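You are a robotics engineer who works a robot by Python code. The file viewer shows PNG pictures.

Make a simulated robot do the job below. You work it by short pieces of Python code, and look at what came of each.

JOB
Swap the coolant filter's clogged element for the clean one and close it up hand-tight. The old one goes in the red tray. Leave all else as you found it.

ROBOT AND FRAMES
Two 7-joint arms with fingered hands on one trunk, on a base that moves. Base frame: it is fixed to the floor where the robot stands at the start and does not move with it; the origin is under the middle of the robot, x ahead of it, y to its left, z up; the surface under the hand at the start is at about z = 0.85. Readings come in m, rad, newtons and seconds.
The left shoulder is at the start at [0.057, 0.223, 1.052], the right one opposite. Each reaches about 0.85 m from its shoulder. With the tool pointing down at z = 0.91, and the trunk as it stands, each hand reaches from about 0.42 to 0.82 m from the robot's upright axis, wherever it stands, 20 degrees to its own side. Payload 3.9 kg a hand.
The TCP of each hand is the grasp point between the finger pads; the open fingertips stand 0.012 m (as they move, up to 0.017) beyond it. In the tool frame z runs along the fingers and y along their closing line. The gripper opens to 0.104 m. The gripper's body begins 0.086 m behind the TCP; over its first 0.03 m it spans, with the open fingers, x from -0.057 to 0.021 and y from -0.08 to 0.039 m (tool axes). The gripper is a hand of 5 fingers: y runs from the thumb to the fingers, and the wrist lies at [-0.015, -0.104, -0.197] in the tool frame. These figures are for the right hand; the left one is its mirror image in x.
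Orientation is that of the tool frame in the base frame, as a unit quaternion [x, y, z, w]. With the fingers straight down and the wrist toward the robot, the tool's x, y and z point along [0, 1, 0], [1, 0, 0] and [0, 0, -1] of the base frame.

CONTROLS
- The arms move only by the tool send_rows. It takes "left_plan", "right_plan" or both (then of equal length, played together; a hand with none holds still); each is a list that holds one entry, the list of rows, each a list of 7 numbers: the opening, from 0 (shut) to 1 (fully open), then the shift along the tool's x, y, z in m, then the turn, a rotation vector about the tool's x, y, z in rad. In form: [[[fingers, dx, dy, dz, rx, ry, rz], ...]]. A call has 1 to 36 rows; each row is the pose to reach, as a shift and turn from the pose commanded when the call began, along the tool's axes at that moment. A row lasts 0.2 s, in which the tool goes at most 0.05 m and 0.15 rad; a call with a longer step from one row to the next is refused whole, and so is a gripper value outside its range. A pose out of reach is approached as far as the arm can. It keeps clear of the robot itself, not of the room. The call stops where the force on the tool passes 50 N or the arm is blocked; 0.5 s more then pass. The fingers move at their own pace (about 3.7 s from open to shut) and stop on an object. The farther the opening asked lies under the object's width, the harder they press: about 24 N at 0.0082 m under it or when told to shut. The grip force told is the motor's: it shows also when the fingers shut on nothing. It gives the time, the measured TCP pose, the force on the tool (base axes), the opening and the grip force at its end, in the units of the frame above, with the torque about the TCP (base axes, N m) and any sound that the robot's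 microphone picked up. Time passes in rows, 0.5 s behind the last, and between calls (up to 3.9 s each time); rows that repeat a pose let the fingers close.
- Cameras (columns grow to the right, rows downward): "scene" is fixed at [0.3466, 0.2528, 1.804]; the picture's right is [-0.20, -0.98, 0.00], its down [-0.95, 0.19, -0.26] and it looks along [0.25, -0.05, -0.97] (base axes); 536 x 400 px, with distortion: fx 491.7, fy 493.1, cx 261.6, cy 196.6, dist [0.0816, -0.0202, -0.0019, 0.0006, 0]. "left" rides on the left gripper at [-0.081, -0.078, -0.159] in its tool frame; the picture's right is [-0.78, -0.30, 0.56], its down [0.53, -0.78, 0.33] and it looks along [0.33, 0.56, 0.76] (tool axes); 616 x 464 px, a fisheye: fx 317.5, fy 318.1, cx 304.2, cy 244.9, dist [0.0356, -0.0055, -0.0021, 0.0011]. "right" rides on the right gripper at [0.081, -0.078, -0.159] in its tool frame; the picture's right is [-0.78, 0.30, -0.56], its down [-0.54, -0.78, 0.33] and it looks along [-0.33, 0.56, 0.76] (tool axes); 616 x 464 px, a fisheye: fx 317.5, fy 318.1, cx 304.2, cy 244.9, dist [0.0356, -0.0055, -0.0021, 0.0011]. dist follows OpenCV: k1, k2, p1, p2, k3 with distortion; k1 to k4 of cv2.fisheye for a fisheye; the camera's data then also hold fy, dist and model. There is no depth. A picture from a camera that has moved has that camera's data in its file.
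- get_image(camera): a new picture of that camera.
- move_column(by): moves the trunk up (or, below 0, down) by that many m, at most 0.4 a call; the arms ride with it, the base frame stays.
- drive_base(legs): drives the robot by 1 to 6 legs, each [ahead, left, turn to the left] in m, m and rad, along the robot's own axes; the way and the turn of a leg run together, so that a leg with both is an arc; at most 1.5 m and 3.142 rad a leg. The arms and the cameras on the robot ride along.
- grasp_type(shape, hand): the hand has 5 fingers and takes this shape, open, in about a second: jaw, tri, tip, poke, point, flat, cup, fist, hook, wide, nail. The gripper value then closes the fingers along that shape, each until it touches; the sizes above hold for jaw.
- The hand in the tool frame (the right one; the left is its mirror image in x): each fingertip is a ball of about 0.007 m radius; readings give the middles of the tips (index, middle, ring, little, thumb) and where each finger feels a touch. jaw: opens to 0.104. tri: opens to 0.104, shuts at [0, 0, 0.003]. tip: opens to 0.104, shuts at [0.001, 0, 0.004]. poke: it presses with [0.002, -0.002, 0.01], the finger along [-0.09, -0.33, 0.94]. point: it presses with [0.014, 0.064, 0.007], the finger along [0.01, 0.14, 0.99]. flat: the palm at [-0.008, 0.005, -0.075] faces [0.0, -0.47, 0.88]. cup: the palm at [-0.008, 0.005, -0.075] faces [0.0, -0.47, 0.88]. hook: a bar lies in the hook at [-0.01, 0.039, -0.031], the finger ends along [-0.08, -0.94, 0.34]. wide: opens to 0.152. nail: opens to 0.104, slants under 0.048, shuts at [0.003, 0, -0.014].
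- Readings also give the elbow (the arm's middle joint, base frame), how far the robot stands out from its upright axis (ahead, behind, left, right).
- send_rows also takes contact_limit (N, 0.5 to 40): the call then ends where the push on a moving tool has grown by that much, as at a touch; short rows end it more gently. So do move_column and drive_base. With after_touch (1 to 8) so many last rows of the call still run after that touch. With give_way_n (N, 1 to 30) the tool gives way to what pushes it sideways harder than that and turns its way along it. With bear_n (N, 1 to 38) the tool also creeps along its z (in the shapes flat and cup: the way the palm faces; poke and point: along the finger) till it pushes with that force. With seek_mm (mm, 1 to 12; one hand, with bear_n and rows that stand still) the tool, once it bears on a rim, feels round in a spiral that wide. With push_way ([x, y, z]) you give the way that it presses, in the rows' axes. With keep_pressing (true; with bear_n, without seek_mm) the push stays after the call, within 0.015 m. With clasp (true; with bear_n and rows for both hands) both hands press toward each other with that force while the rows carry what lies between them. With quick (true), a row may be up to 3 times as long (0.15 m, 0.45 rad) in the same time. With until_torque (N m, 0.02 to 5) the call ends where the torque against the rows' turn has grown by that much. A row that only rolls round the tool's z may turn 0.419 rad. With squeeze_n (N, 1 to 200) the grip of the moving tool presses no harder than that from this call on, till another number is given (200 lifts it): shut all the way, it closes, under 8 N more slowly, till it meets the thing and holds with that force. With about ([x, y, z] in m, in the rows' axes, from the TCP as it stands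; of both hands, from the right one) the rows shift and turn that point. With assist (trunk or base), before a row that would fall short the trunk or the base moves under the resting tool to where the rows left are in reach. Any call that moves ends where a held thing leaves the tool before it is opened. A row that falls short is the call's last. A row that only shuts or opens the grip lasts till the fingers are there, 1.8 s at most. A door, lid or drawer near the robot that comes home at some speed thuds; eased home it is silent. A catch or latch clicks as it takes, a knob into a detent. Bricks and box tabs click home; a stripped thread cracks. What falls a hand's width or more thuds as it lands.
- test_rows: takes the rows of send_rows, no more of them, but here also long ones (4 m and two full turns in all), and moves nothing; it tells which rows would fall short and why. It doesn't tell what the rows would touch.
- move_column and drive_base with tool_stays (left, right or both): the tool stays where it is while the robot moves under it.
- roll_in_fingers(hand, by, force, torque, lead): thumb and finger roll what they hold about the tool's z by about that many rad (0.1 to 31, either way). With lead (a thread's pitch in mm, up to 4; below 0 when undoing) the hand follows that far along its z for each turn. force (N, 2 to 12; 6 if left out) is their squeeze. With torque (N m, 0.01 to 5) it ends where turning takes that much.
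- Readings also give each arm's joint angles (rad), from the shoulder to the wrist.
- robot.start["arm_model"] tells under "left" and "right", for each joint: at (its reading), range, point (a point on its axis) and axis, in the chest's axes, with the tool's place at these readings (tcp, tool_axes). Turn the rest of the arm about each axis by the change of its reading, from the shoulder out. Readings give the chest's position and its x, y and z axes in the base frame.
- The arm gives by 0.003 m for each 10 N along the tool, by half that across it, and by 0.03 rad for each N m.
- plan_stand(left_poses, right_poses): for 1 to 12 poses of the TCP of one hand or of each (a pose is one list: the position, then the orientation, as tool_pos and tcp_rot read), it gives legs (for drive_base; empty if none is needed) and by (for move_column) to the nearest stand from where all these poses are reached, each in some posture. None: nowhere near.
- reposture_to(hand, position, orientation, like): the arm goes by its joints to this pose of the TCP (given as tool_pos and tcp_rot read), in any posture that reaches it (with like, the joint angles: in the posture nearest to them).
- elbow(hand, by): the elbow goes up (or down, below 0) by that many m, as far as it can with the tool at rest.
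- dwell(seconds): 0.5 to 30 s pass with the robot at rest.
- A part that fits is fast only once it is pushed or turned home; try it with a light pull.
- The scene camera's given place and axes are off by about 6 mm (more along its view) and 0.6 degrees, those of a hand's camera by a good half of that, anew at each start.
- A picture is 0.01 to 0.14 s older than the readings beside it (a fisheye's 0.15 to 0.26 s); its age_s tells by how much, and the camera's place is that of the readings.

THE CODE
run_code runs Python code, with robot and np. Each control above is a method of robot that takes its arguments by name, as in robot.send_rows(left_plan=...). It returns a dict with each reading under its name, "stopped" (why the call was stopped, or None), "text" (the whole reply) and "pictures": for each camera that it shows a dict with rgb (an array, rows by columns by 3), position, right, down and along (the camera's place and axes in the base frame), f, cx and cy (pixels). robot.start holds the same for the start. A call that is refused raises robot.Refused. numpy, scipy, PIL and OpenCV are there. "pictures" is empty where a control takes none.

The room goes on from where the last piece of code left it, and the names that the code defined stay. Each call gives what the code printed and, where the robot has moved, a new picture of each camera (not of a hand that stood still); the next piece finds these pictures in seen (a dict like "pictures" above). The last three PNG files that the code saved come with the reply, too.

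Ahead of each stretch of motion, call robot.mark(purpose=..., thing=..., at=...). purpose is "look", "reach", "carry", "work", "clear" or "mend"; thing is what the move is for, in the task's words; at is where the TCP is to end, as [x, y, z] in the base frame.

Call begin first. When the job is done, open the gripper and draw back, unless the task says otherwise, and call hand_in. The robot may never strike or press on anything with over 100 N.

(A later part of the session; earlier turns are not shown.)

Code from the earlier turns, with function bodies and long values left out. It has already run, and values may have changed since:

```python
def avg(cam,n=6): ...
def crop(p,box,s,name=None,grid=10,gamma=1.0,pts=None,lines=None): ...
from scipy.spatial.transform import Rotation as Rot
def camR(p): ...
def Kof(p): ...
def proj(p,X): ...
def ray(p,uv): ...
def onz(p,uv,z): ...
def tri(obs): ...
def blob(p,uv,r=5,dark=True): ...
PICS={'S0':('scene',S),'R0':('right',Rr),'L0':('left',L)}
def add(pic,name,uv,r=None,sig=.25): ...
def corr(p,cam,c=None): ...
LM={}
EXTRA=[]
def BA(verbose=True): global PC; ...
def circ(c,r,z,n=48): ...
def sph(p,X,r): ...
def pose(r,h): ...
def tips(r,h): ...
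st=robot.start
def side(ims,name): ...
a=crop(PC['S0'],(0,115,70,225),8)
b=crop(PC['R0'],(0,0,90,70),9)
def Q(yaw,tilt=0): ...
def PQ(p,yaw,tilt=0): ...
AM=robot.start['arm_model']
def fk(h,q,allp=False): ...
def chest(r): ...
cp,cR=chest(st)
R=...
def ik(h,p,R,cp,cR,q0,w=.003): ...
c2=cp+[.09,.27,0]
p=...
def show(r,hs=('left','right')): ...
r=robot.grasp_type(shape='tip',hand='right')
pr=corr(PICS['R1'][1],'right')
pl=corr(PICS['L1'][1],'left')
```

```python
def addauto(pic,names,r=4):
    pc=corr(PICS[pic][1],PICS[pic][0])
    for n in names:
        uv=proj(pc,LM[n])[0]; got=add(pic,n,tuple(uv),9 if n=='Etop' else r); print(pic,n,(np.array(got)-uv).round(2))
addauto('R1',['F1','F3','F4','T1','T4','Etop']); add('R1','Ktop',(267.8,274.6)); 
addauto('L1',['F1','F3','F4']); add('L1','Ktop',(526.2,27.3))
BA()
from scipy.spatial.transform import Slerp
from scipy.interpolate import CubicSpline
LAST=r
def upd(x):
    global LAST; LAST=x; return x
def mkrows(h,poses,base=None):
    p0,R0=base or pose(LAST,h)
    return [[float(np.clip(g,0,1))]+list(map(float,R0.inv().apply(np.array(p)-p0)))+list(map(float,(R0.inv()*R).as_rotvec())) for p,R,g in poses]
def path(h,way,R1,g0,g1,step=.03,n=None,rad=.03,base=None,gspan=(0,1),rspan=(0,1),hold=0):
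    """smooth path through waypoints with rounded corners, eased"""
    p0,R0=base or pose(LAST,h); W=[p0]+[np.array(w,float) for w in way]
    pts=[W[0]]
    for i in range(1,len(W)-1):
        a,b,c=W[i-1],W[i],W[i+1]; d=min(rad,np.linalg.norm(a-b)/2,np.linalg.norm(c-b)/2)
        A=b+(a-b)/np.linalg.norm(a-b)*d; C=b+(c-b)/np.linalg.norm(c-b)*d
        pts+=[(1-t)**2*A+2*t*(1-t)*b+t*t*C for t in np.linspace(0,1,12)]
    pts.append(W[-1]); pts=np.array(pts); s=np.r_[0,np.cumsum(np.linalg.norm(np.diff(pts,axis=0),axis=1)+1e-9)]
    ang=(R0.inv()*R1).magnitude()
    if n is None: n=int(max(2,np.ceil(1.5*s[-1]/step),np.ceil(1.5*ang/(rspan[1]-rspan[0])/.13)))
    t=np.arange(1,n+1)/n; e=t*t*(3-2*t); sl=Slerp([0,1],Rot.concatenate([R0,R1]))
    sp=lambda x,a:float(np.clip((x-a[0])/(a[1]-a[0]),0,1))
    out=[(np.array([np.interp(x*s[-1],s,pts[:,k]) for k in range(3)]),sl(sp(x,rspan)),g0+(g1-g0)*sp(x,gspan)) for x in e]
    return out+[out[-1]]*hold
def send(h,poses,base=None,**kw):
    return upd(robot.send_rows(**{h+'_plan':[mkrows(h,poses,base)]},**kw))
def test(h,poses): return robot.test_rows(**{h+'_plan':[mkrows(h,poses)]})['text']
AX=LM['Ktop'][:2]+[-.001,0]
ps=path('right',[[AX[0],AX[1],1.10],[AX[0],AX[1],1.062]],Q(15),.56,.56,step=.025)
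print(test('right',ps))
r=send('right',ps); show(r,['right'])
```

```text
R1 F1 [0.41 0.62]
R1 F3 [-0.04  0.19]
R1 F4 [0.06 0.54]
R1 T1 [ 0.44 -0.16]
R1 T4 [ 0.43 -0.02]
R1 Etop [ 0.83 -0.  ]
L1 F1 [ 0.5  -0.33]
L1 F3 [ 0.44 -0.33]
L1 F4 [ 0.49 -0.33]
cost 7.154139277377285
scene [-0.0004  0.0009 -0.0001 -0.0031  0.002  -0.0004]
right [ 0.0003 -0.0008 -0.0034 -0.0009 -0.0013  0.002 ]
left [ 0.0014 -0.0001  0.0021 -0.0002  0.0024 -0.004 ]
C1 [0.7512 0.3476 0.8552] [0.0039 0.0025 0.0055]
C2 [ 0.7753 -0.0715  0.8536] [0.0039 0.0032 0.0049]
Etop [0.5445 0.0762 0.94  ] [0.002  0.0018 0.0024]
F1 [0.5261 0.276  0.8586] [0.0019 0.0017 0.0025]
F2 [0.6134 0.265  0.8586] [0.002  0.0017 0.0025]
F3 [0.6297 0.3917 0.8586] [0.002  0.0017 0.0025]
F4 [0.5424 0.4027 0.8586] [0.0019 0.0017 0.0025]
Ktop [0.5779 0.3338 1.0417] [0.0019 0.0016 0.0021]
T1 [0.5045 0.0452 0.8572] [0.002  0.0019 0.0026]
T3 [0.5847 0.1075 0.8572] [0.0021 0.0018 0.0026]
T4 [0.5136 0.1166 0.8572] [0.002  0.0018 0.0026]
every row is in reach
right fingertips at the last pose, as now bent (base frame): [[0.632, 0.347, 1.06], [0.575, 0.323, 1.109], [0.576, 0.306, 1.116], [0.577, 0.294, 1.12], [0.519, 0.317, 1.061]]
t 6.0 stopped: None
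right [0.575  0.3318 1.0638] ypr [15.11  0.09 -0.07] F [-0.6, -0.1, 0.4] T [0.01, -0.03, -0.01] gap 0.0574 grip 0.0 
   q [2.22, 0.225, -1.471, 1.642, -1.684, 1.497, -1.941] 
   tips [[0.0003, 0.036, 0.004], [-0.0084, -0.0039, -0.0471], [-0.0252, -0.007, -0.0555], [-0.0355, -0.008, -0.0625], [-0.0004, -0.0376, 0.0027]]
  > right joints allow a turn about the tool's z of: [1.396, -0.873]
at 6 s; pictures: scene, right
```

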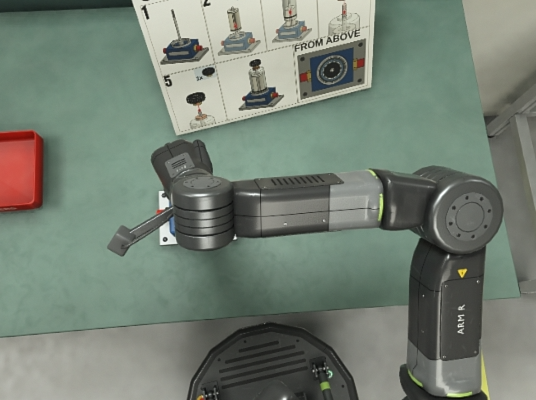

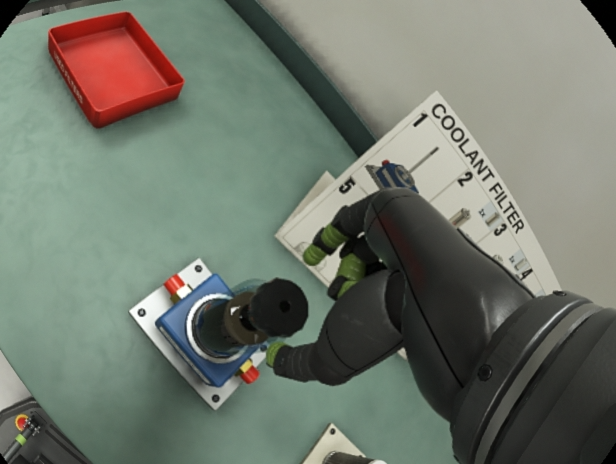

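```python
PICS['R2']=('right',avg('right')); print(PICS['R2'][1]['position'], pose(r,'right')[1].inv().apply(PICS['R2'][1]['position']-pose(r,'right')[0]))
addauto('R2',['F1','F3','F4','T3'])
pr=corr(PICS['R2'][1],'right')
def Lview():
    q=dict(PC['L1']); q['rgb']=avg('left')['rgb']; return q
pl=Lview()
K=LM['Ktop']; T=tips(r,'right')
side([crop(pr,(240,235,340,380),7,gamma=.5,lines=[proj(pr,circ(K,.0185,K[2])),proj(pr,circ(K,.0042,K[2]))]+[sph(pr,t,.007) for t in T[[0,4]]]),crop(pl,(470,0,590,90),6,gamma=.6,lines=[proj(pl,circ(K,.0185,K[2]))]+[sph(pl,t,.007) for t in T[[0,4]]])],'a.png')
print(proj(pr,K))
```

```text
[0.4791 0.3914 1.2219] [ 0.0824 -0.0773 -0.1581]
R2 F1 [-0.44  0.17]
R2 F3 [-0.76 -0.12]
R2 F4 [-0.82  0.33]
R2 T3 [-0.06 -0.14]
[[284.3433 306.0129]]
at 6 s; pictures: a.png
```

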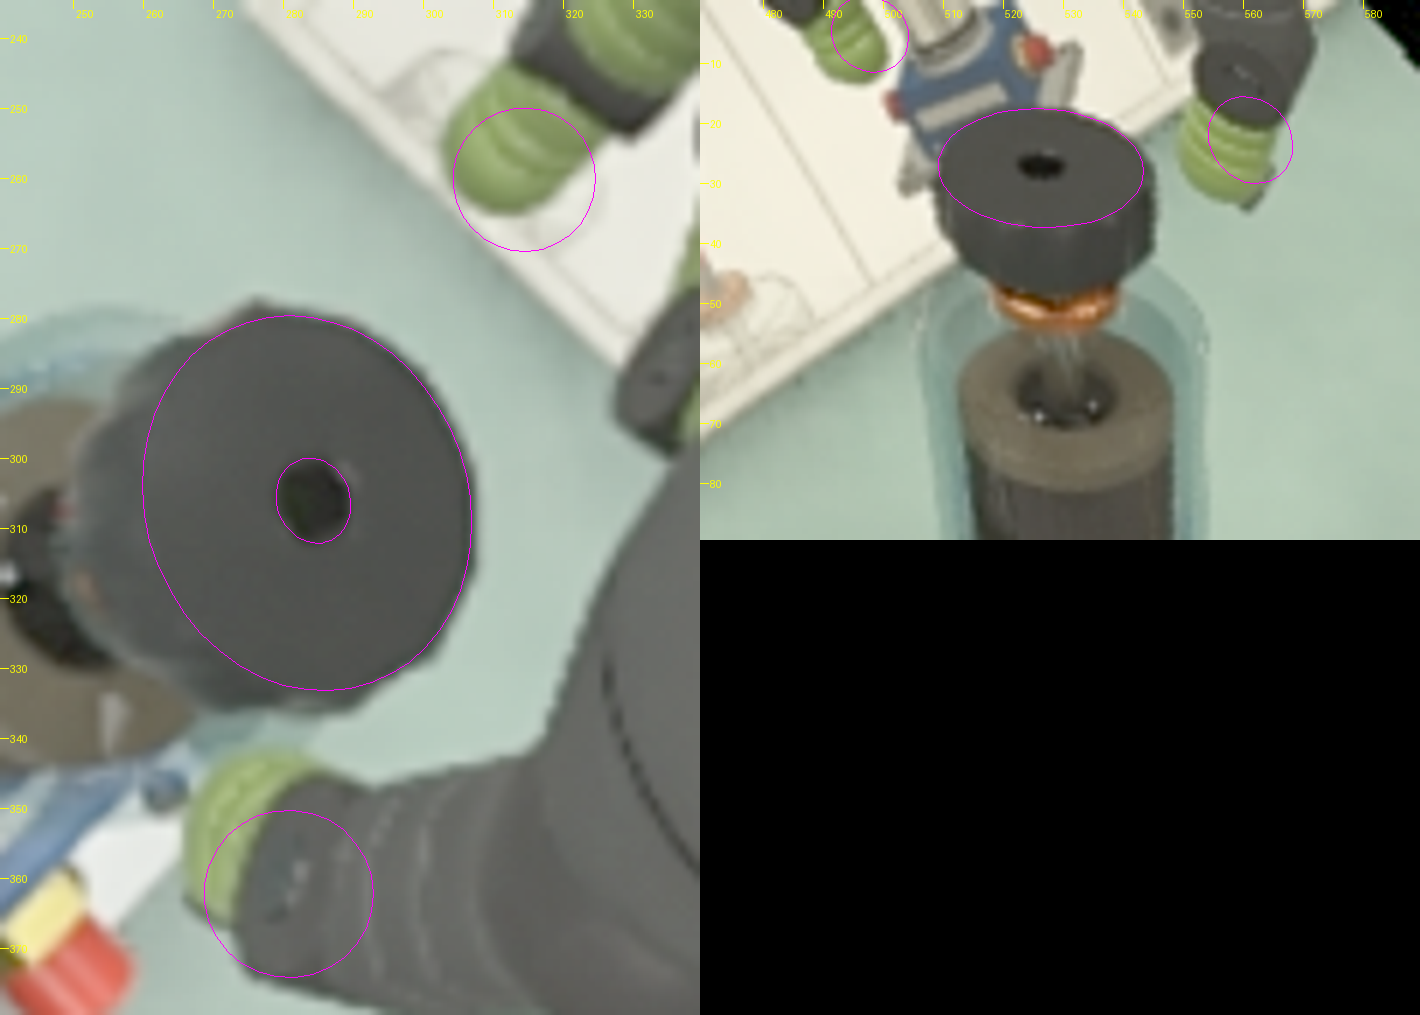

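```python
add('R2','Ktop',(284.1,306.2)); BA(False)
CT={}
for h,rs in(('right',[st,r]),('left',[st])):
    ts=[];Rs=[]
    for x in rs:
        p,R=pose(x,h); c=x['pictures'][h]; ts.append(R.inv().apply(c['position']-p)); Rs.append(R.inv()*Rot.from_matrix(camR(c)))
    print(h,ts); CT[h]=(np.mean(ts,0),Rot.concatenate(Rs).mean())
def campose(h,c=None):
    c=c or robot.get_image(camera=h)['pictures'][h]
    R=Rot.from_matrix(camR(c))*CT[h][1].inv(); return c['position']-R.apply(CT[h][0]),R
def ypr(R): return (R*Q(0).inv()).as_euler('ZYX',degrees=True).round(2)
p,R=campose('right'); print(p,ypr(R))
T=p+R.apply(np.array(r['right_fingertips']))
pl=Lview()
a=tri([(PC['R2'],(311,256)),(pl,(495,7.5))]); b=tri([(PC['R2'],(278.5,353.5)),(pl,(556.5,25.5))])
print(a,T[0],a[0]-T[0]); print(b,T[4],b[0]-T[4]); print(LM['Ktop'])
print(robot.get_image(camera='right')['text'])
```

```text
Traceback (most recent call last):
  File "code13", line 7, in <module>
    p,R=pose(x,h); c=x['pictures'][h]; ts.append(R.inv().apply(c['position']-p)); Rs.append(R.inv()*Rot.from_matrix(camR(c)))
                     ~~~~~~~~~~~~~^^^
KeyError: 'right'
at 6 s; pictures: none, as the robot has not moved
```

```python
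CT={}
for h in('right','left'):
    p,R=pose(st,h); c=st['pictures'][h]; CT[h]=(R.inv().apply(c['position']-p),R.inv()*Rot.from_matrix(camR(c))); print(CT[h][0],CT[h][1].as_matrix().T)
def campose(h,c=None):
    c=c or robot.get_image(camera=h)['pictures'][h]
    R=Rot.from_matrix(camR(c))*CT[h][1].inv(); return c['position']-R.apply(CT[h][0]),R
def ypr(R): return (R*Q(0).inv()).as_euler('ZYX',degrees=True).round(2)
p,R=campose('right'); print(p,ypr(R))
T=p+R.apply(np.array(r['right_fingertips']))
pl=Lview()
a=tri([(PC['R2'],(311,256)),(pl,(495,7.5))]); b=tri([(PC['R2'],(278.5,353.5)),(pl,(556.5,25.5))])
print(a,T[0],a[0]-T[0]); print(b,T[4],b[0]-T[4]); print(LM['Ktop'])
print(robot.get_image(camera='right')['text'])
print(robot.test_rows(right_plan=[[[.56,0,0,0,0,0,0]]])['text'])
```

```text
[ 0.0815 -0.0776 -0.1585] [[-0.7776  0.2939 -0.5558]
 [-0.5322 -0.7783  0.3332]
 [-0.3347  0.5549  0.7616]]
[-0.0813 -0.0776 -0.1588] [[-0.7764 -0.294   0.5574]
 [ 0.5332 -0.7781  0.3322]
 [ 0.336   0.5551  0.7609]]
[0.5753 0.3328 1.0635] [15.32  0.1  -0.17]
(array([0.6119, 0.3439, 1.0574]), [[-0.0, 0.1], [-0.1, -0.0]]) [0.6099 0.3426 1.0594] [ 0.0019  0.0013 -0.002 ]
(array([0.5435, 0.3234, 1.0567]), [[0.0, 0.5], [-0.3, -0.0]]) [0.5391 0.3225 1.0608] [ 0.0044  0.0009 -0.0041]
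[0.5775 0.3335 1.042 ]
taken
every row is in reach
right fingertips at the last pose, as now bent (base frame): [[0.611, 0.342, 1.059], [0.575, 0.323, 1.11], [0.576, 0.306, 1.118], [0.578, 0.296, 1.125], [0.541, 0.323, 1.06]]
at 6 s; pictures: scene
```

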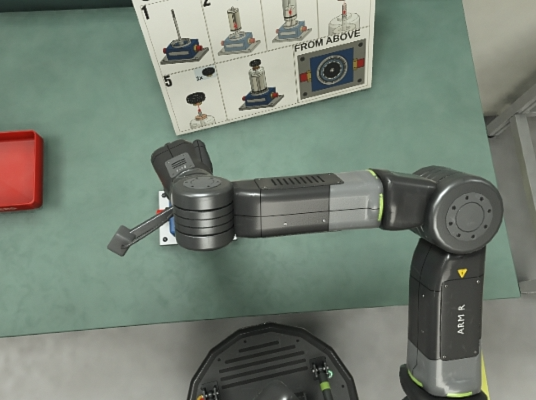

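```python
def rel(h,d,g0,g1=None,step=.02,n=None,hold=0,**kw):
    p,R=pose(LAST,h); return path(h,[p+np.array(d)],R,g0,g0 if g1 is None else g1,step=step,n=n,hold=hold,**kw)
ps=rel('right',[0,0,-.023],.56,.5,step=.01)
ps+=[(ps[-1][0],ps[-1][1],0.0)]*3
r=send('right',ps,squeeze_n=8); show(r,['right'])
def look(h='right',boxL=(470,0,590,110),boxR=(225,225,365,385),gamma=.6,linesR=None,linesL=None,name='a.png'):
    global pr,pl
    pr=corr(avg('right',3),'right'); pl=corr(avg('left',3),'left')
    if np.linalg.norm(pl['position']-PC['L1']['position'])<.003: pl=dict(PC['L1'],rgb=pl['rgb'])
    side([crop(pr,boxR,700/(boxR[2]-boxR[0]),gamma=gamma,lines=[proj(pr,x) for x in linesR or []]),crop(pl,boxL,700/(boxL[2]-boxL[0]),gamma=gamma,lines=[proj(pl,x) for x in linesL or []])],name)
look()
```

```text
t 9.1 stopped: None
right [0.5762 0.3333 1.0386] ypr [15.11  0.02 -0.16] F [-0.4, 0.3, -0.1] T [0.0, 0.02, 0.0] gap 0.0382 grip 7.9 
   q [2.187, 0.229, -1.496, 1.686, -1.721, 1.473, -1.902] 
   tips [[0.0001, 0.0252, 0.0035], [-0.0094, -0.0027, -0.0559], [-0.0236, -0.0062, -0.0624], [-0.0359, -0.0077, -0.0683], [-0.0008, -0.0261, 0.0032]]
  > left_mean force: [-0.15, -0.06, 0.04]
  > right_mean force: [0.86, -0.37, 0.04]
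  > right_touch: [[0.0018, 0.0196, 0.0038], -, -, -, [-0.0008, -0.0208, 0.0025]]
  > right joints allow a turn about the tool's z of: [1.396, -0.873]
at 9 s; pictures: scene, right, a.png
```

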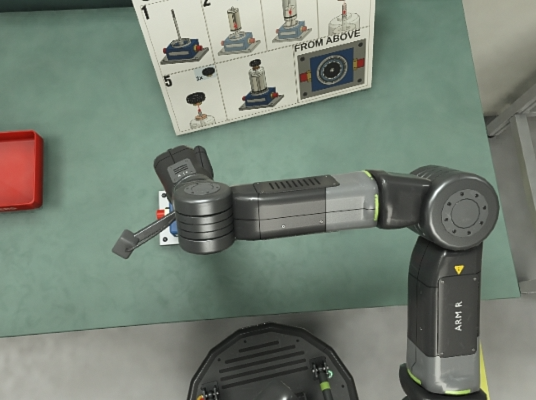

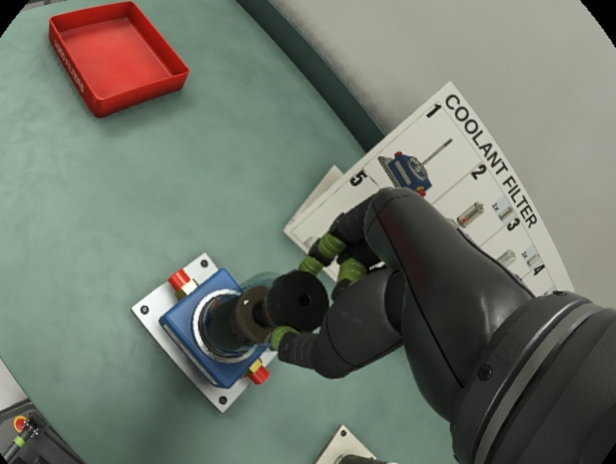

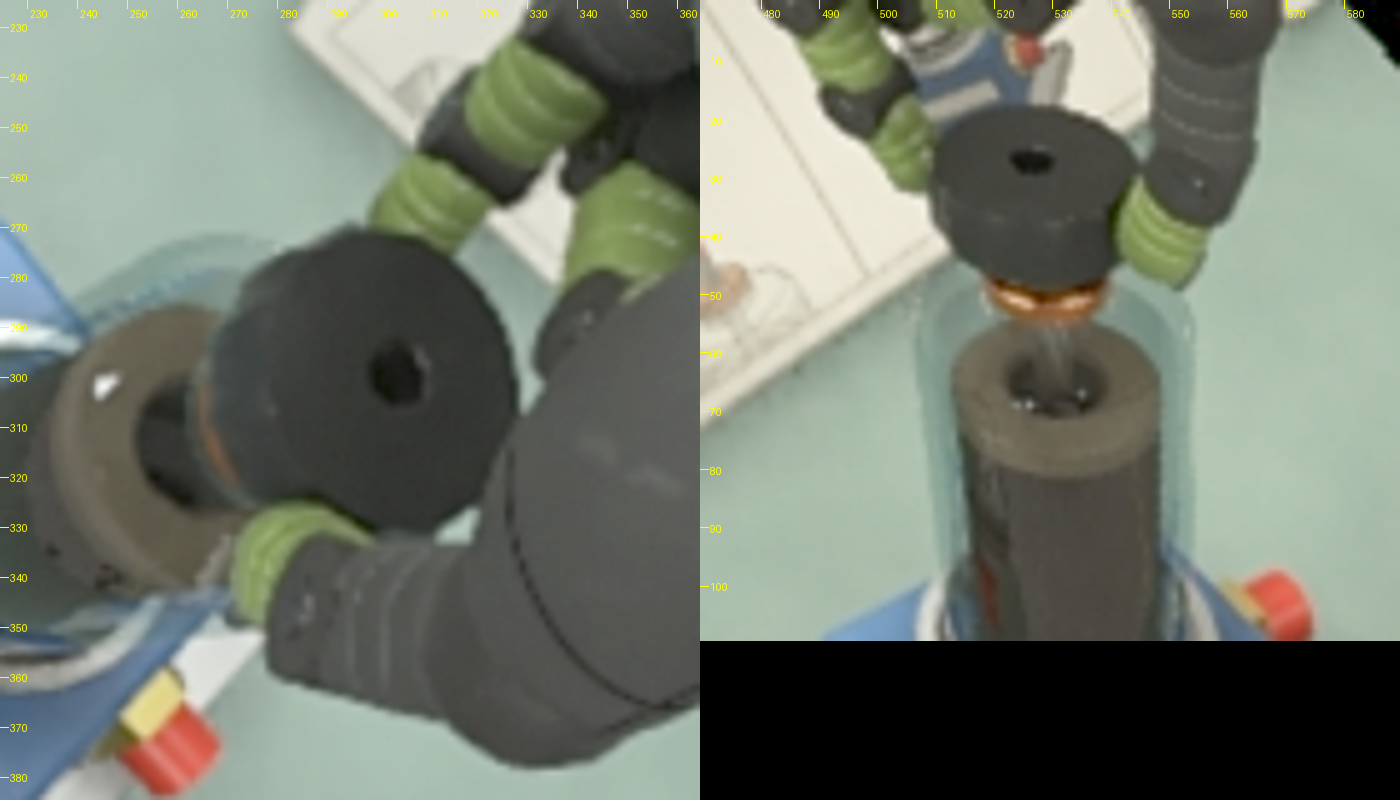

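```python
PICS['R3']=('right',avg('right')); addauto('R3',['F1','F3','F4','T3']); add('R3','Ktop',(304.2,299.6)); BA(False)
KG=pose(r,'right'); KGpic=PICS['R3'][1]; KGcam=campose('right',KGpic)
robot.mark(purpose='work',thing='knob of the coolant filter (unscrew)',at=[.576,.333,1.05])
r=upd(robot.roll_in_fingers(hand='right',by=-6.28,force=10,torque=.8,lead=-1.25)); show(r,['right']); look()
```

```text
R3 F1 [ 0.19 -0.36]
R3 F3 [0.32 0.19]
R3 F4 [0.46 0.12]
R3 T3 [-0.13  0.15]
t 64.6 stopped: None
right [0.5776 0.3308 1.0412] ypr [14.54  0.23 -1.2 ] F [-0.5, -0.3, -0.2] T [0.01, 0.02, -0.01] gap 0.0476 grip 0.1 
   q [2.159, 0.216, -1.457, 1.672, -1.749, 1.529, -1.913] 
   tips [[0.0007, 0.031, 0.0039], [-0.0081, -0.0039, -0.0478], [-0.0252, -0.006, -0.0573], [-0.0374, -0.0077, -0.0616], [-0.0002, -0.0331, 0.0029]]
  > left_mean force: [-0.26, -0.08, -0.11]
  > right_mean force: [0.1, 0.48, -0.02]
  > fingers rolled: -6.283
  > strokes: 7
at 65 s; pictures: scene, right, a.png
```

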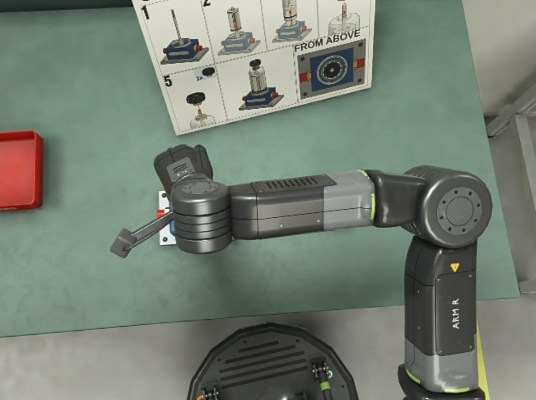

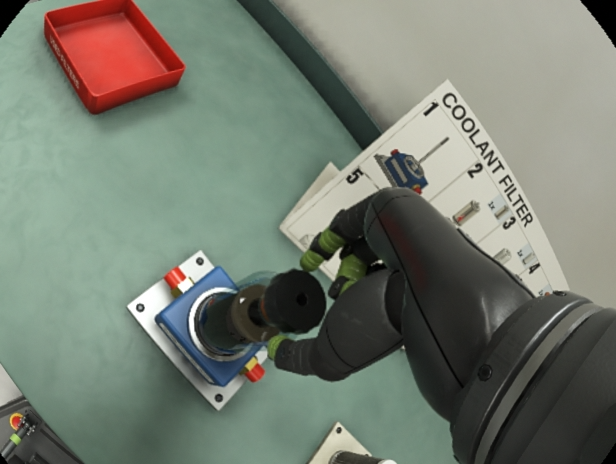

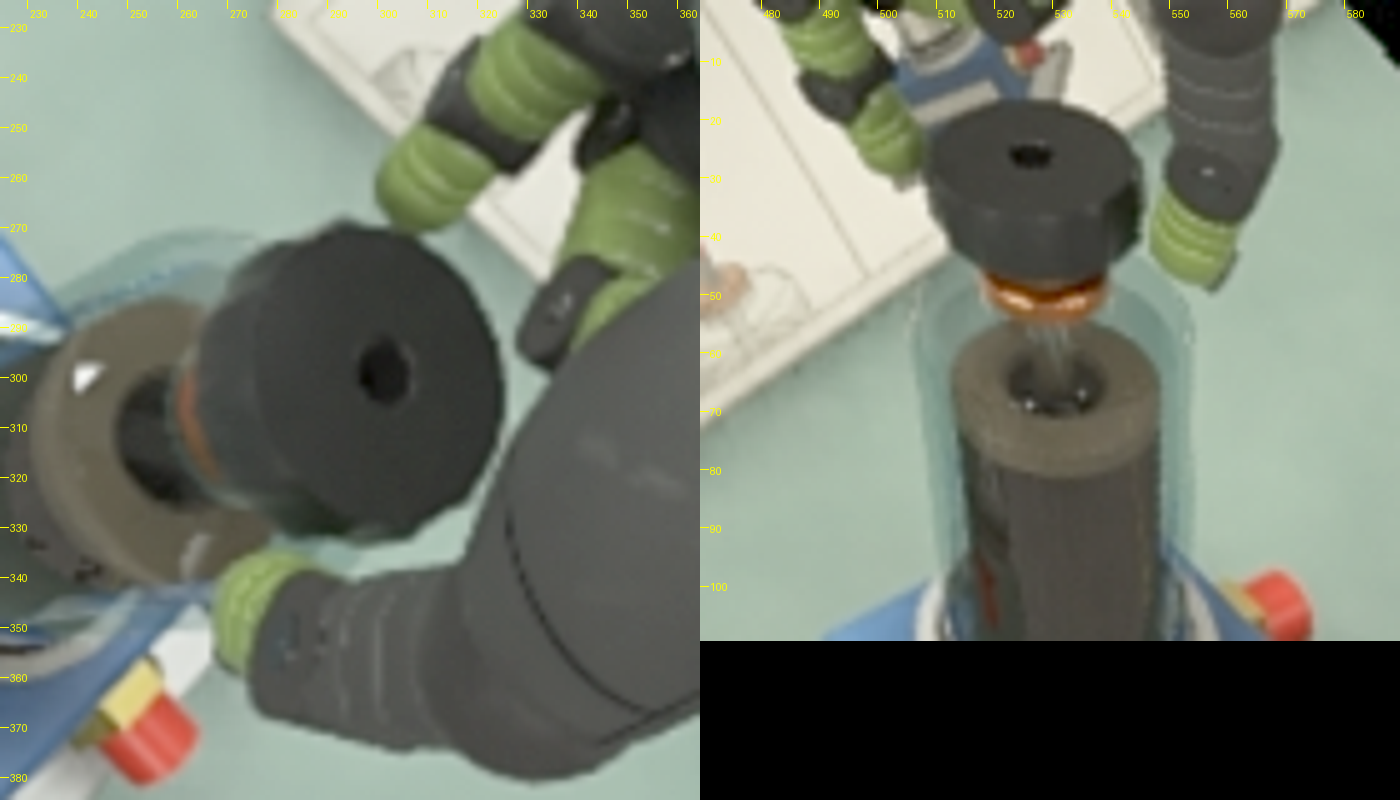

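```python
import time
def knobz():
    q=Lview(); uv=blob(q,proj(q,np.r_[LM['Ktop'][:2],KZ])[0],5)
    zs=np.linspace(1.03,1.08,501); e=np.linalg.norm(proj(q,np.c_[np.tile(LM['Ktop'][:2],(501,1)),zs])-uv,axis=1); return zs[e.argmin()],e.min(),uv
KZ=1.043; print(knobz(), blob(PC['L1'],(526,27),5)); p,R=campose('right'); print(p,ypr(R),KGcam[0],ypr(KGcam[1]))
t0=time.time()
r=upd(robot.roll_in_fingers(hand='right',by=-19,force=7,lead=-1.25)); show(r,['right']); look(); print(time.time()-t0)
KZ=1.046; print(knobz())
```

```text
(np.float64(1.0429), np.float64(0.06374944140655953), (np.float64(526.19), np.float64(26.43))) (np.float64(526.25), np.float64(27.38))
[0.5765 0.3314 1.0414] [14.7   0.31 -1.22] [0.5756 0.3327 1.0401] [15.13  0.18 -0.19]
t 130.7 stopped: None
right [0.575  0.3353 1.0431] ypr [45.22  0.29 -1.11] F [-0.2, 0.1, 0.1] T [0.01, -0.02, 0.01] gap 0.0486 grip 0.1 
   q [2.037, 0.307, -1.337, 1.658, -1.639, 1.347, -2.508] 
   tips [[0.0007, 0.031, 0.0039], [-0.008, -0.0037, -0.0466], [-0.0251, -0.0072, -0.0567], [-0.0362, -0.0081, -0.0625], [-0.0002, -0.0331, 0.0029]]
  > left_mean force: [0.02, 0.08, 0.01]
  > right_mean force: [0.06, -0.26, -0.04]
  > fingers rolled: -7.854
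  > strokes: 8
26.323073387145996
(np.float64(1.0442), np.float64(0.15803416289042221), (np.float64(526.15), np.float64(25.37)))
at 131 s; pictures: scene, right, a.png
```

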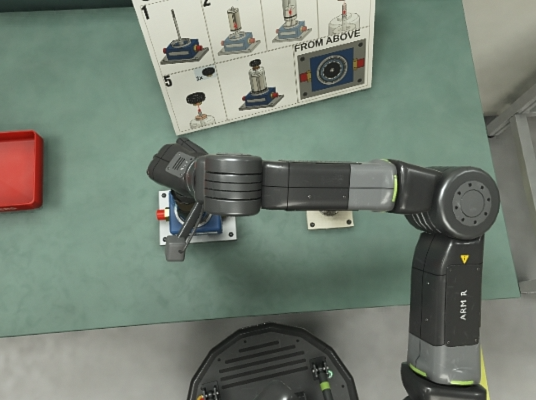

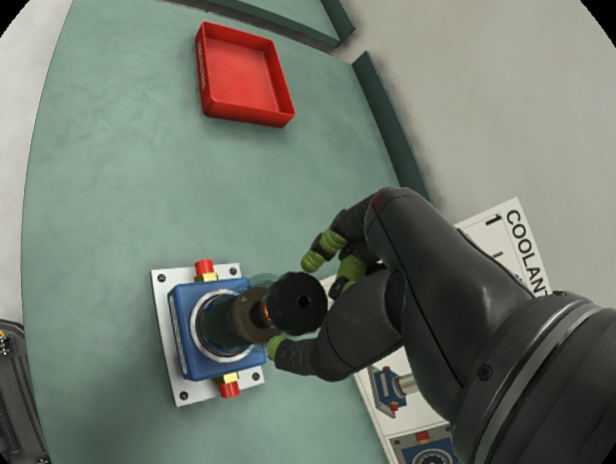

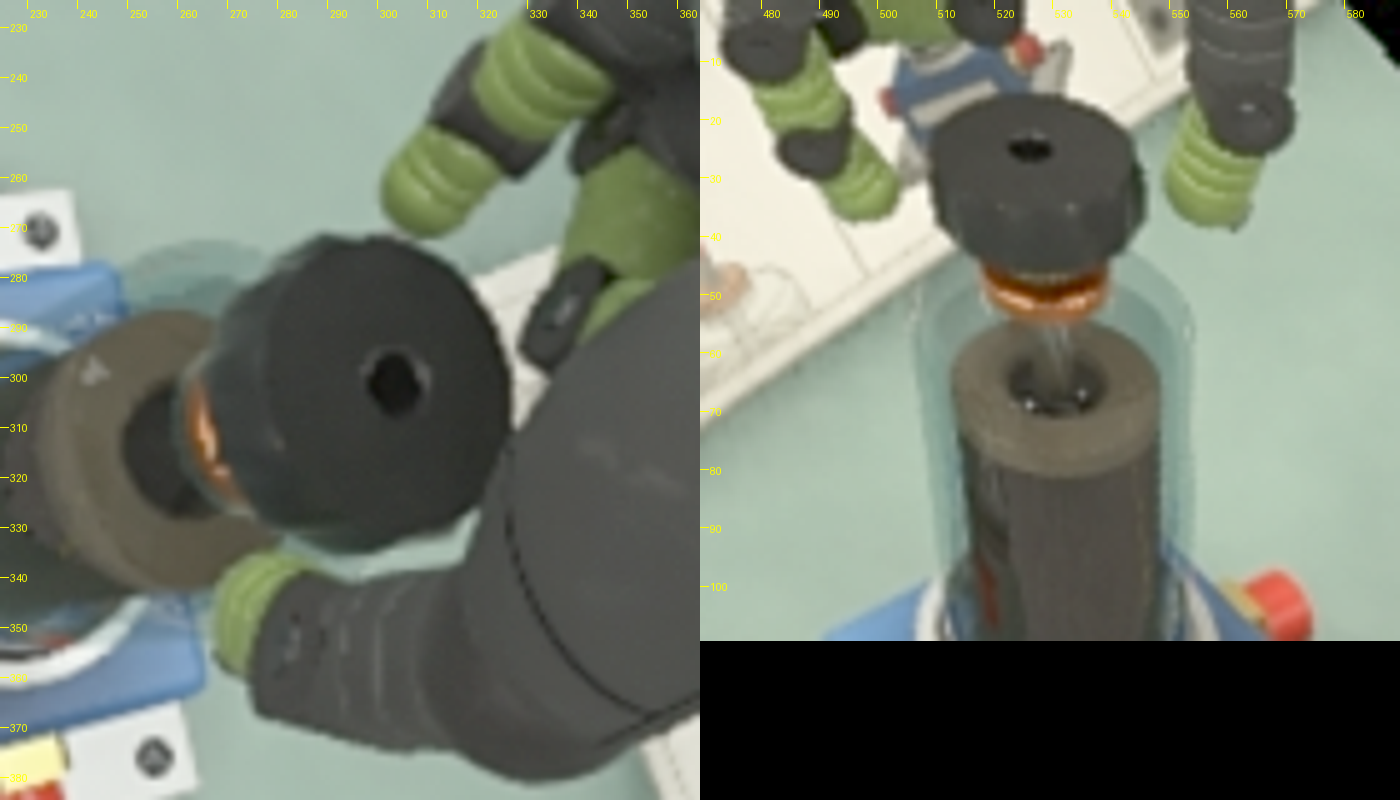

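```python
print(r['text'][-500:])
PICS['R4']=('right',avg('right')); addauto('R4',['F1','F2','F3','F4'])
add('R4','K2',(303.8,301.2)); add('L1','K2',(526.15,25.37))
EXTRA.append(lambda X:(X['K2']-X['Ktop'])[:2]/.0002)
BA()
p,R=campose('right'); T=p+R.apply(np.array(r['right_fingertips'])); pl=Lview()
a=tri([(PC['R4'],(310,262.7)),(pl,(497.7,31.3))]); b=tri([(PC['R4'],(279,347.5)),(pl,(556.3,31))])
print(a,T[0],R.inv().apply(a[0]-T[0])); print(b,T[4],R.inv().apply(b[0]-T[4])); print(p)
# rod top from R1 (white disc centre inside the hole)
for z in (1.03,1.033,1.035,1.037): print(z,proj(PC['R1'],np.r_[LM['Ktop'][:2],z]),proj(PC['S0'],np.r_[LM['Ktop'][:2],z]))
side([crop(PC['R1'],(255,262,281,288),25,lines=[proj(PC['R1'],circ(LM['Ktop'],.004,1.035))]),crop(PC['R1'],(265,180,325,245),11)],'a.png')
```

```text
-0.0466], [-0.0251, -0.0072, -0.0567], [-0.0362, -0.0081, -0.0625], [-0.0002, -0.0331, 0.0029]]
right_joint angles: [2.037, 0.307, -1.337, 1.658, -1.639, 1.347, -2.508]
right_elbow: [0.4554, -0.0338, 1.1468]
trunk travel left (down, up): [-0.176, 0.215]
robot x, y, heading: [0.094, 0.2666, 0.01]
stands out: [0.545, 0.424, 0.609, 0.367]
chest position: [0.11, 0.2683, 1.058]
chest axes: [[0.9861, 0.0087, -0.1659], [-0.0091, 1.0, -0.0017], [0.1659, 0.0032, 0.9861]]
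fingers rolled: -7.854
strokes: 8
R4 F1 [-1.52 -0.76]
R4 F2 [-1.24  0.04]
R4 F3 [-1.16  0.01]
R4 F4 [-1.73 -0.05]
cost 17.524495020386574
scene [-0.0001  0.0011  0.     -0.0035  0.0027 -0.0003]
right [ 0.0001 -0.     -0.0038 -0.0015  0.0008  0.002 ]
left [ 0.0018 -0.0004  0.0011 -0.0009  0.0032 -0.0039]
C1 [0.75   0.3465 0.8559] [0.0035 0.002  0.0053]
C2 [ 0.774  -0.072   0.8542] [0.0035 0.0028 0.0047]
Etop [0.5434 0.0757 0.9409] [0.0013 0.0012 0.0022]
F1 [0.5252 0.2753 0.8591] [0.001  0.001  0.0022]
F2 [0.6125 0.2642 0.8591] [0.0011 0.0011 0.0022]
F3 [0.6286 0.3907 0.8591] [0.0011 0.001  0.0022]
F4 [0.5413 0.4018 0.8591] [0.001  0.001  0.0022]
K2 [0.577  0.333  1.0448] [0.001 0.001 0.002]
Ktop [0.577  0.333  1.0422] [0.0009 0.001  0.002 ]
T1 [0.5034 0.0447 0.858 ] [0.0012 0.0012 0.0023]
T3 [0.5836 0.1069 0.858 ] [0.0013 0.0012 0.0023]
T4 [0.5125 0.1159 0.858 ] [0.0012 0.0011 0.0023]
  resid ('R4', 'F1') [0.0721 0.5628]
(array([0.5988, 0.356 , 1.0374]), [[0.5, -0.3], [0.3, 0.2]]) [0.5967 0.3555 1.039 ] [-0.0011  0.0018  0.0016]
(array([0.5524, 0.3122, 1.04  ]), [[0.2, -0.1], [0.1, 0.1]]) [0.5522 0.3093 1.0403] [0.0019 0.0022 0.0003]
[0.5753 0.3331 1.0431]
1.03 [[262.4079 277.6134]] [[183.6689 191.3604]]
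1.033 [[263.7694 276.8655]] [[183.3891 190.8724]]
1.035 [[264.6892 276.3601]] [[183.2015 190.545 ]]
1.037 [[265.6189 275.8493]] [[183.0129 190.216 ]]
at 131 s; pictures: a.png
```

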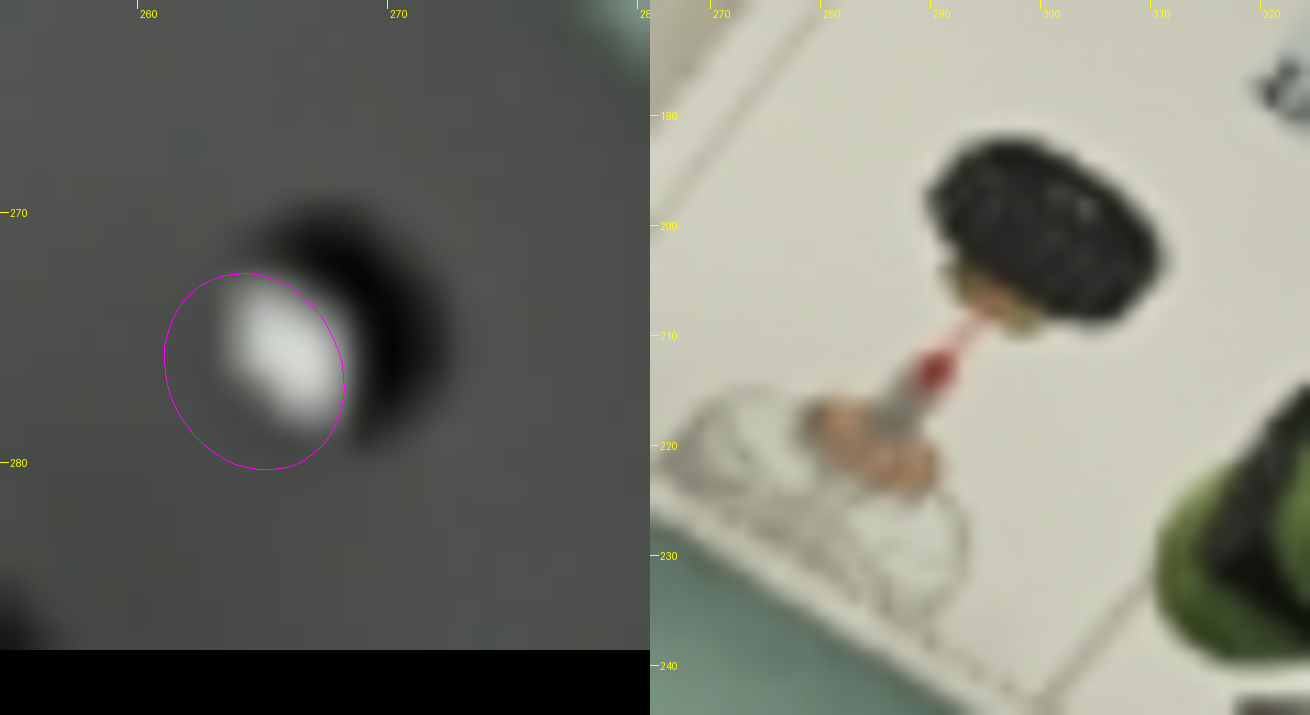

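```python
r=upd(robot.roll_in_fingers(hand='right',by=-19,force=7,lead=-1.25)); show(r,['right']); look()
KZ=1.046; print(knobz())
```

```text
t 198.1 stopped: None
right [0.5746 0.3351 1.0436] ypr [45.08 -0.16 -1.3 ] F [-0.5, -0.5, -0.7] T [-0.03, 0.01, -0.01] gap 0.0484 grip 0.0 
   q [2.035, 0.311, -1.335, 1.669, -1.651, 1.346, -2.499] 
   tips [[0.0007, 0.031, 0.0039], [-0.009, -0.0041, -0.047], [-0.0248, -0.0055, -0.0579], [-0.0362, -0.0081, -0.0625], [-0.0002, -0.0331, 0.0029]]
  > left_mean force: [0.27, 0.0, -0.1]
  > right_mean force: [0.11, -0.33, -0.09]
  > fingers rolled: -7.33
  > strokes: 7
(np.float64(1.046), np.float64(0.19735853437501025), (np.float64(526.12), np.float64(24.25)))
at 198 s; pictures: scene, a.png
```

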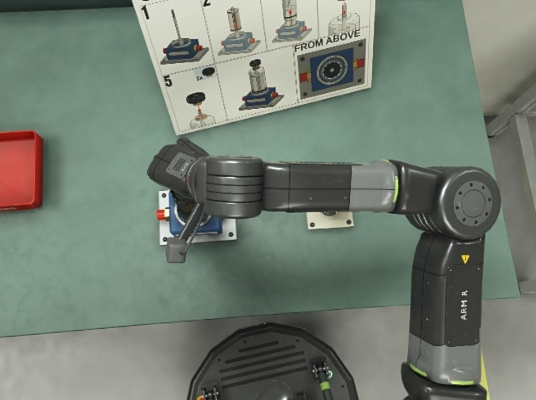

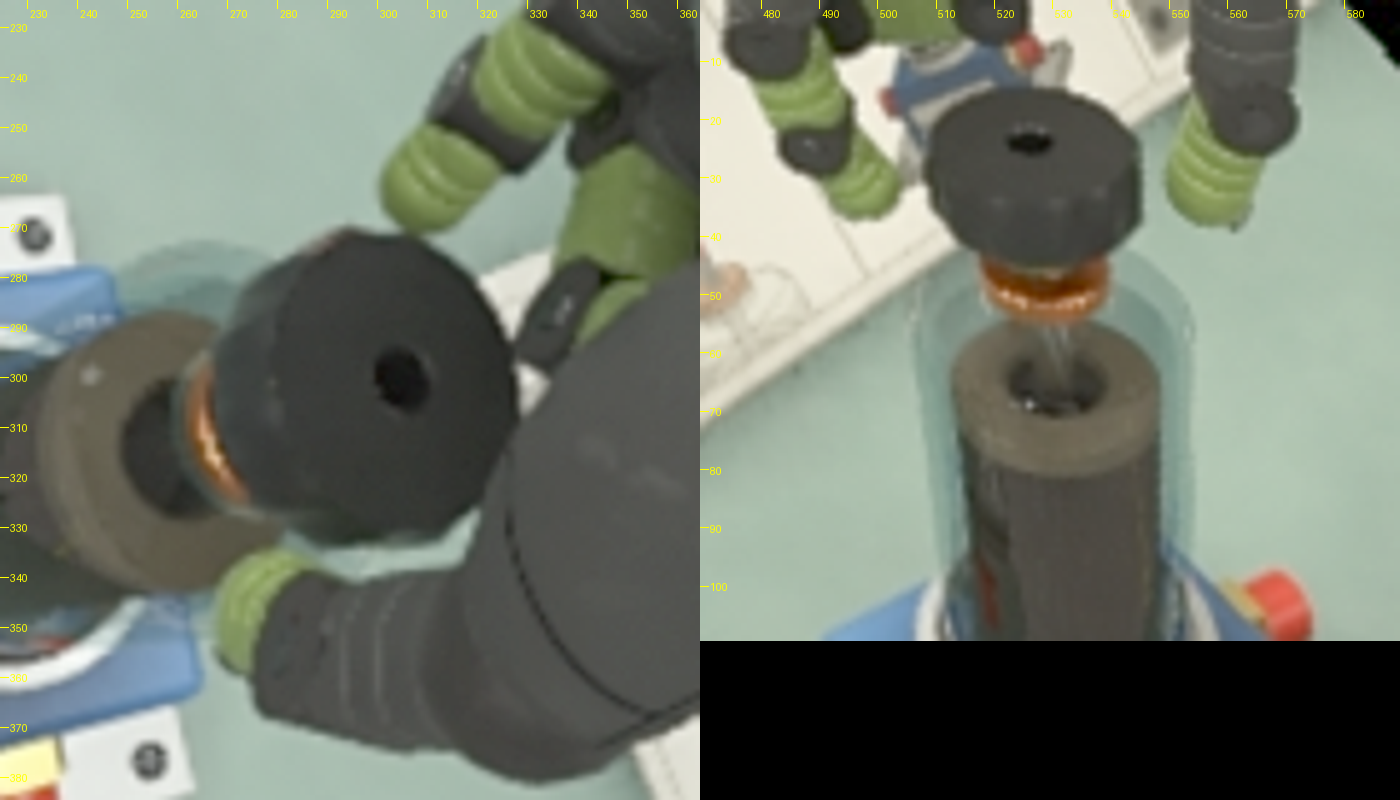

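```python
TOT=6.283+7.854+7.33
for i in range(2):
    r=upd(robot.roll_in_fingers(hand='right',by=-19,force=7,lead=-1.25)); show(r,['right']); TOT+=abs(r['fingers rolled'])
    KZ=1.042+TOT/6.283*.0012; print(TOT,knobz())
    if r['stopped'] or r['right_grip_force']>1: break
look()
```

```text
t 252.8 stopped: it has come off its thread and is still held
right [0.5764 0.3329 1.0486] ypr [44.47 -0.39 -1.82] F [0.3, -1.4, -0.3] T [-0.03, 0.02, 0.05] gap 0.0376 grip 7.4 
   q [2.049, 0.304, -1.335, 1.662, -1.651, 1.354, -2.492] 
   tips [[0.0001, 0.0248, 0.0029], [-0.0084, -0.0019, -0.059], [-0.0249, -0.0038, -0.0657], [-0.0369, -0.0056, -0.0711], [0.0001, -0.0263, 0.0029]]
  > right_touch: [[0.0015, 0.0203, 0.0028], -, -, -, [-0.0005, -0.021, 0.0028]]
  > fingers rolled: -6.283
  > strokes: 6
27.75 (np.float64(1.0508), np.float64(0.42502081285851095), (np.float64(525.01), np.float64(20.62)))
at 253 s; pictures: scene, right, a.png
```

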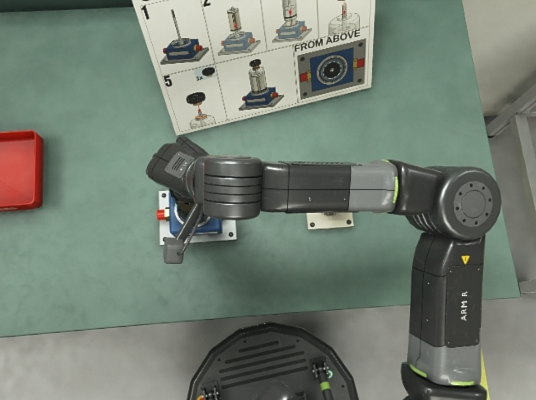

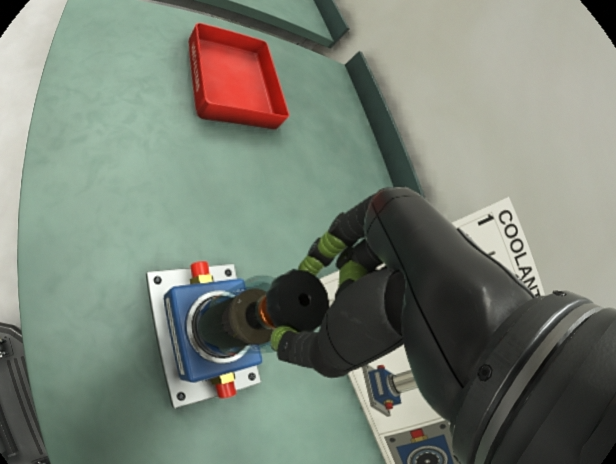

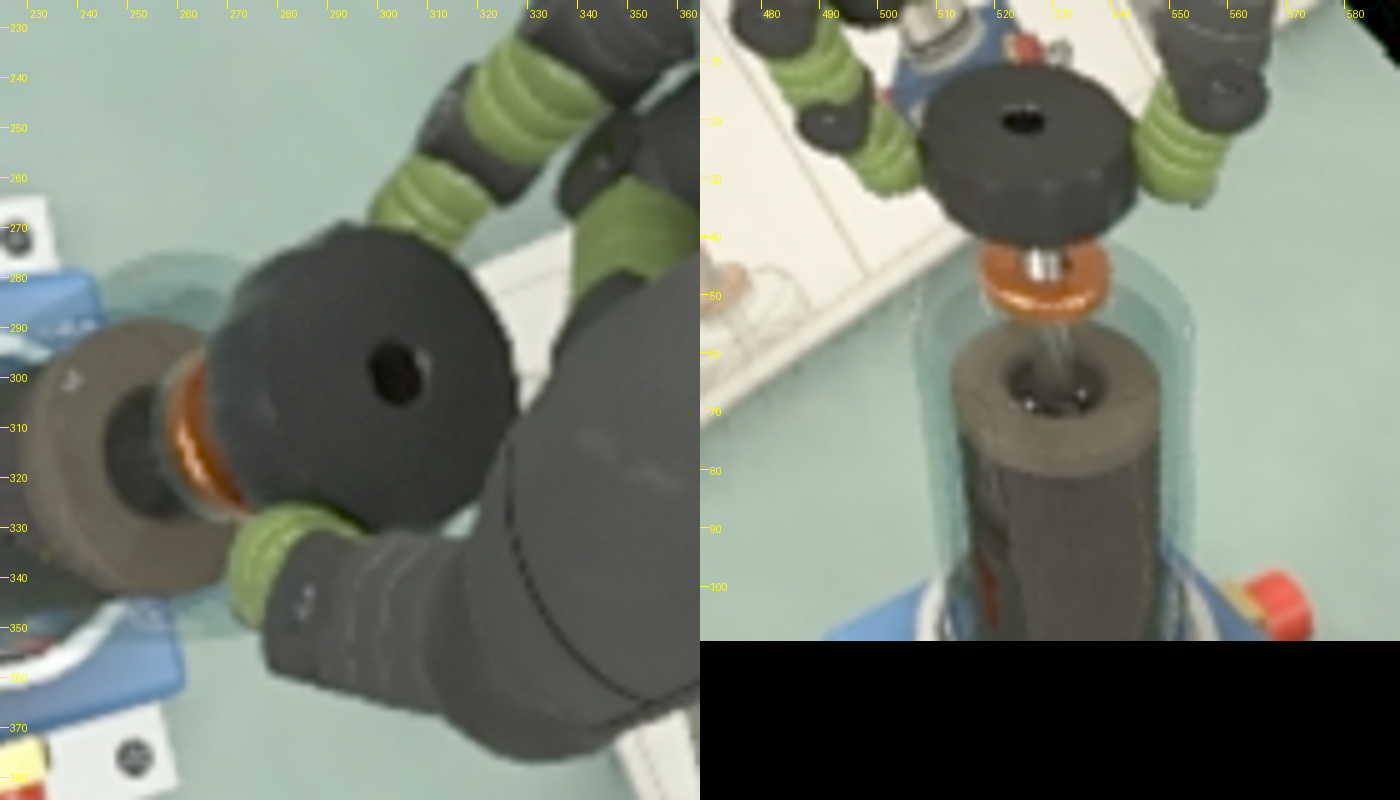

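```python
KOFF=pose(r,'right'); KOFFpic=avg('right'); KOFFcam=campose('right',KOFFpic); print(KOFFcam[0],ypr(KOFFcam[1]))
cp,cR=chest(r); rng=np.random.default_rng(0); lo,hi=np.array(AM['left']['range']).T
sol=[]
for i in range(25):
    q,e=ik('left',[.576,.333,1.0],Q(-30),cp,cR,rng.uniform(lo,hi)); 
    for k in range(3): q,e=ik('left',[.576,.333,1.0],Q(-30),cp,cR,q)
    if e<.001: sol.append(q); print(q.round(2),(cp+cR@fk('left',q,True)[2][3]).round(2))
print(test('left',[([.52,.52,1.12],Q(-35),1),([.55,.50,.94],Q(-35),1),([.55,.50,1.13],Q(-35),1),([.71,.69,1.0],Q(0),1),([.71,.69,.93],Q(0),1)]))
print(test('left',[([.576,.333,1.12],Q(-40),1),([.576,.333,.98],Q(-40),1),([.576,.333,1.14],Q(-40),1),([.543,.076,1.0],Q(-55),1),([.543,.076,.93],Q(-55),1)]))
```

```text
[0.5736 0.3331 1.0494] [44.54 -0.25 -1.82]
[-0.79  2.49  1.31  1.95 -1.54  1.04 -2.31] [0.37 0.68 1.2 ]
[ 2.06  0.67 -1.49  1.95 -1.68  1.28 -2.32] [0.4  0.68 1.14]
[ 2.15  0.68 -1.58  1.95 -1.64  1.21 -2.32] [0.39 0.68 1.16]
[-0.79  2.49  1.31  1.95 -1.54  1.04 -2.31] [0.37 0.68 1.2 ]
[ 1.96  0.66 -1.36  1.95  1.41 -1.37  0.8 ] [0.41 0.68 1.12]
[-0.79  2.49  1.31  1.95  1.6  -1.04  0.83] [0.37 0.68 1.2 ]
[ 1.97  0.66 -1.37  1.95  1.42 -1.36  0.81] [0.41 0.68 1.12]
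[ 1.96  0.66 -1.36  1.95  1.41 -1.37  0.8 ] [0.41 0.68 1.12]
[ 1.94  0.66 -1.33  1.95  1.4  -1.39  0.8 ] [0.41 0.68 1.11]
[ 2.06  0.67 -1.49  1.95 -1.68  1.28 -2.32] [0.4  0.68 1.14]
[ 2.01  0.67 -1.42  1.95 -1.71  1.33 -2.33] [0.4  0.68 1.13]
[-0.79  2.49  1.31  1.95  1.6  -1.04  0.83] [0.37 0.68 1.2 ]
every row is in reach
left fingertips at the last pose, as now bent (base frame): [[0.768, 0.684, 0.928], [0.769, 0.701, 0.927], [0.77, 0.718, 0.931], [0.767, 0.733, 0.95], [0.651, 0.69, 0.929]]
left hand would fall short: row 4, 5 (row 4: joint 2 at its end (1 is at the shoulder); short by 0.287 m and 0.262 rad; another posture of the arm reaches the last pose; with assist the robot looks for a place from which the rows are in reach)
left fingertips at the last pose, as now bent (base frame): [[0.571, 0.025, 0.929], [0.585, 0.034, 0.928], [0.6, 0.043, 0.932], [0.61, 0.054, 0.951], [0.508, 0.125, 0.93]]
at 253 s; pictures: scene
```

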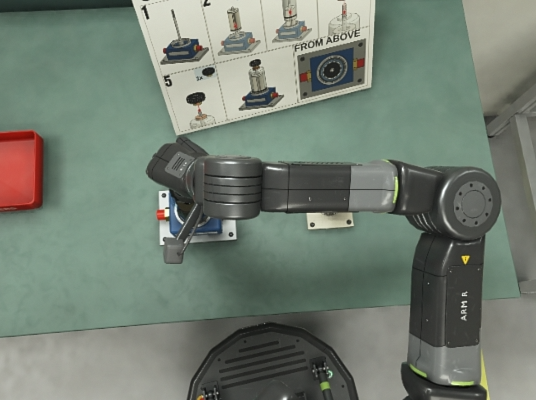

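```python
KP=np.array([.50,.19])
robot.mark(purpose='carry',thing='knob of the coolant filter (set aside)',at=[.50,.19,.872])
r=send('right',rel('right',[0,0,.022],0,step=.006),contact_limit=5,squeeze_n=9); show(r,['right'])
look(boxL=(490,0,570,80))
```

```text
t 254.4 stopped: None
right [0.5756 0.3337 1.0706] ypr [44.47 -0.39 -1.82] F [0.0, -0.1, -0.9] T [0.0, -0.02, -0.03] gap 0.0348 grip 8.7 
   q [2.082, 0.293, -1.311, 1.616, -1.614, 1.386, -2.52] 
   tips [[-0.001, 0.0256, 0.0043], [-0.0084, -0.0019, -0.059], [-0.0249, -0.0038, -0.0657], [-0.0369, -0.0056, -0.0711], [-0.0001, -0.0257, 0.0029]]
  > right_touch: [[0.0004, 0.0205, 0.0039], -, -, -, [-0.0019, -0.0203, 0.002]]
  > right joints allow a turn about the tool's z of: [1.92, -0.349]
at 254 s; pictures: scene, right, a.png
```

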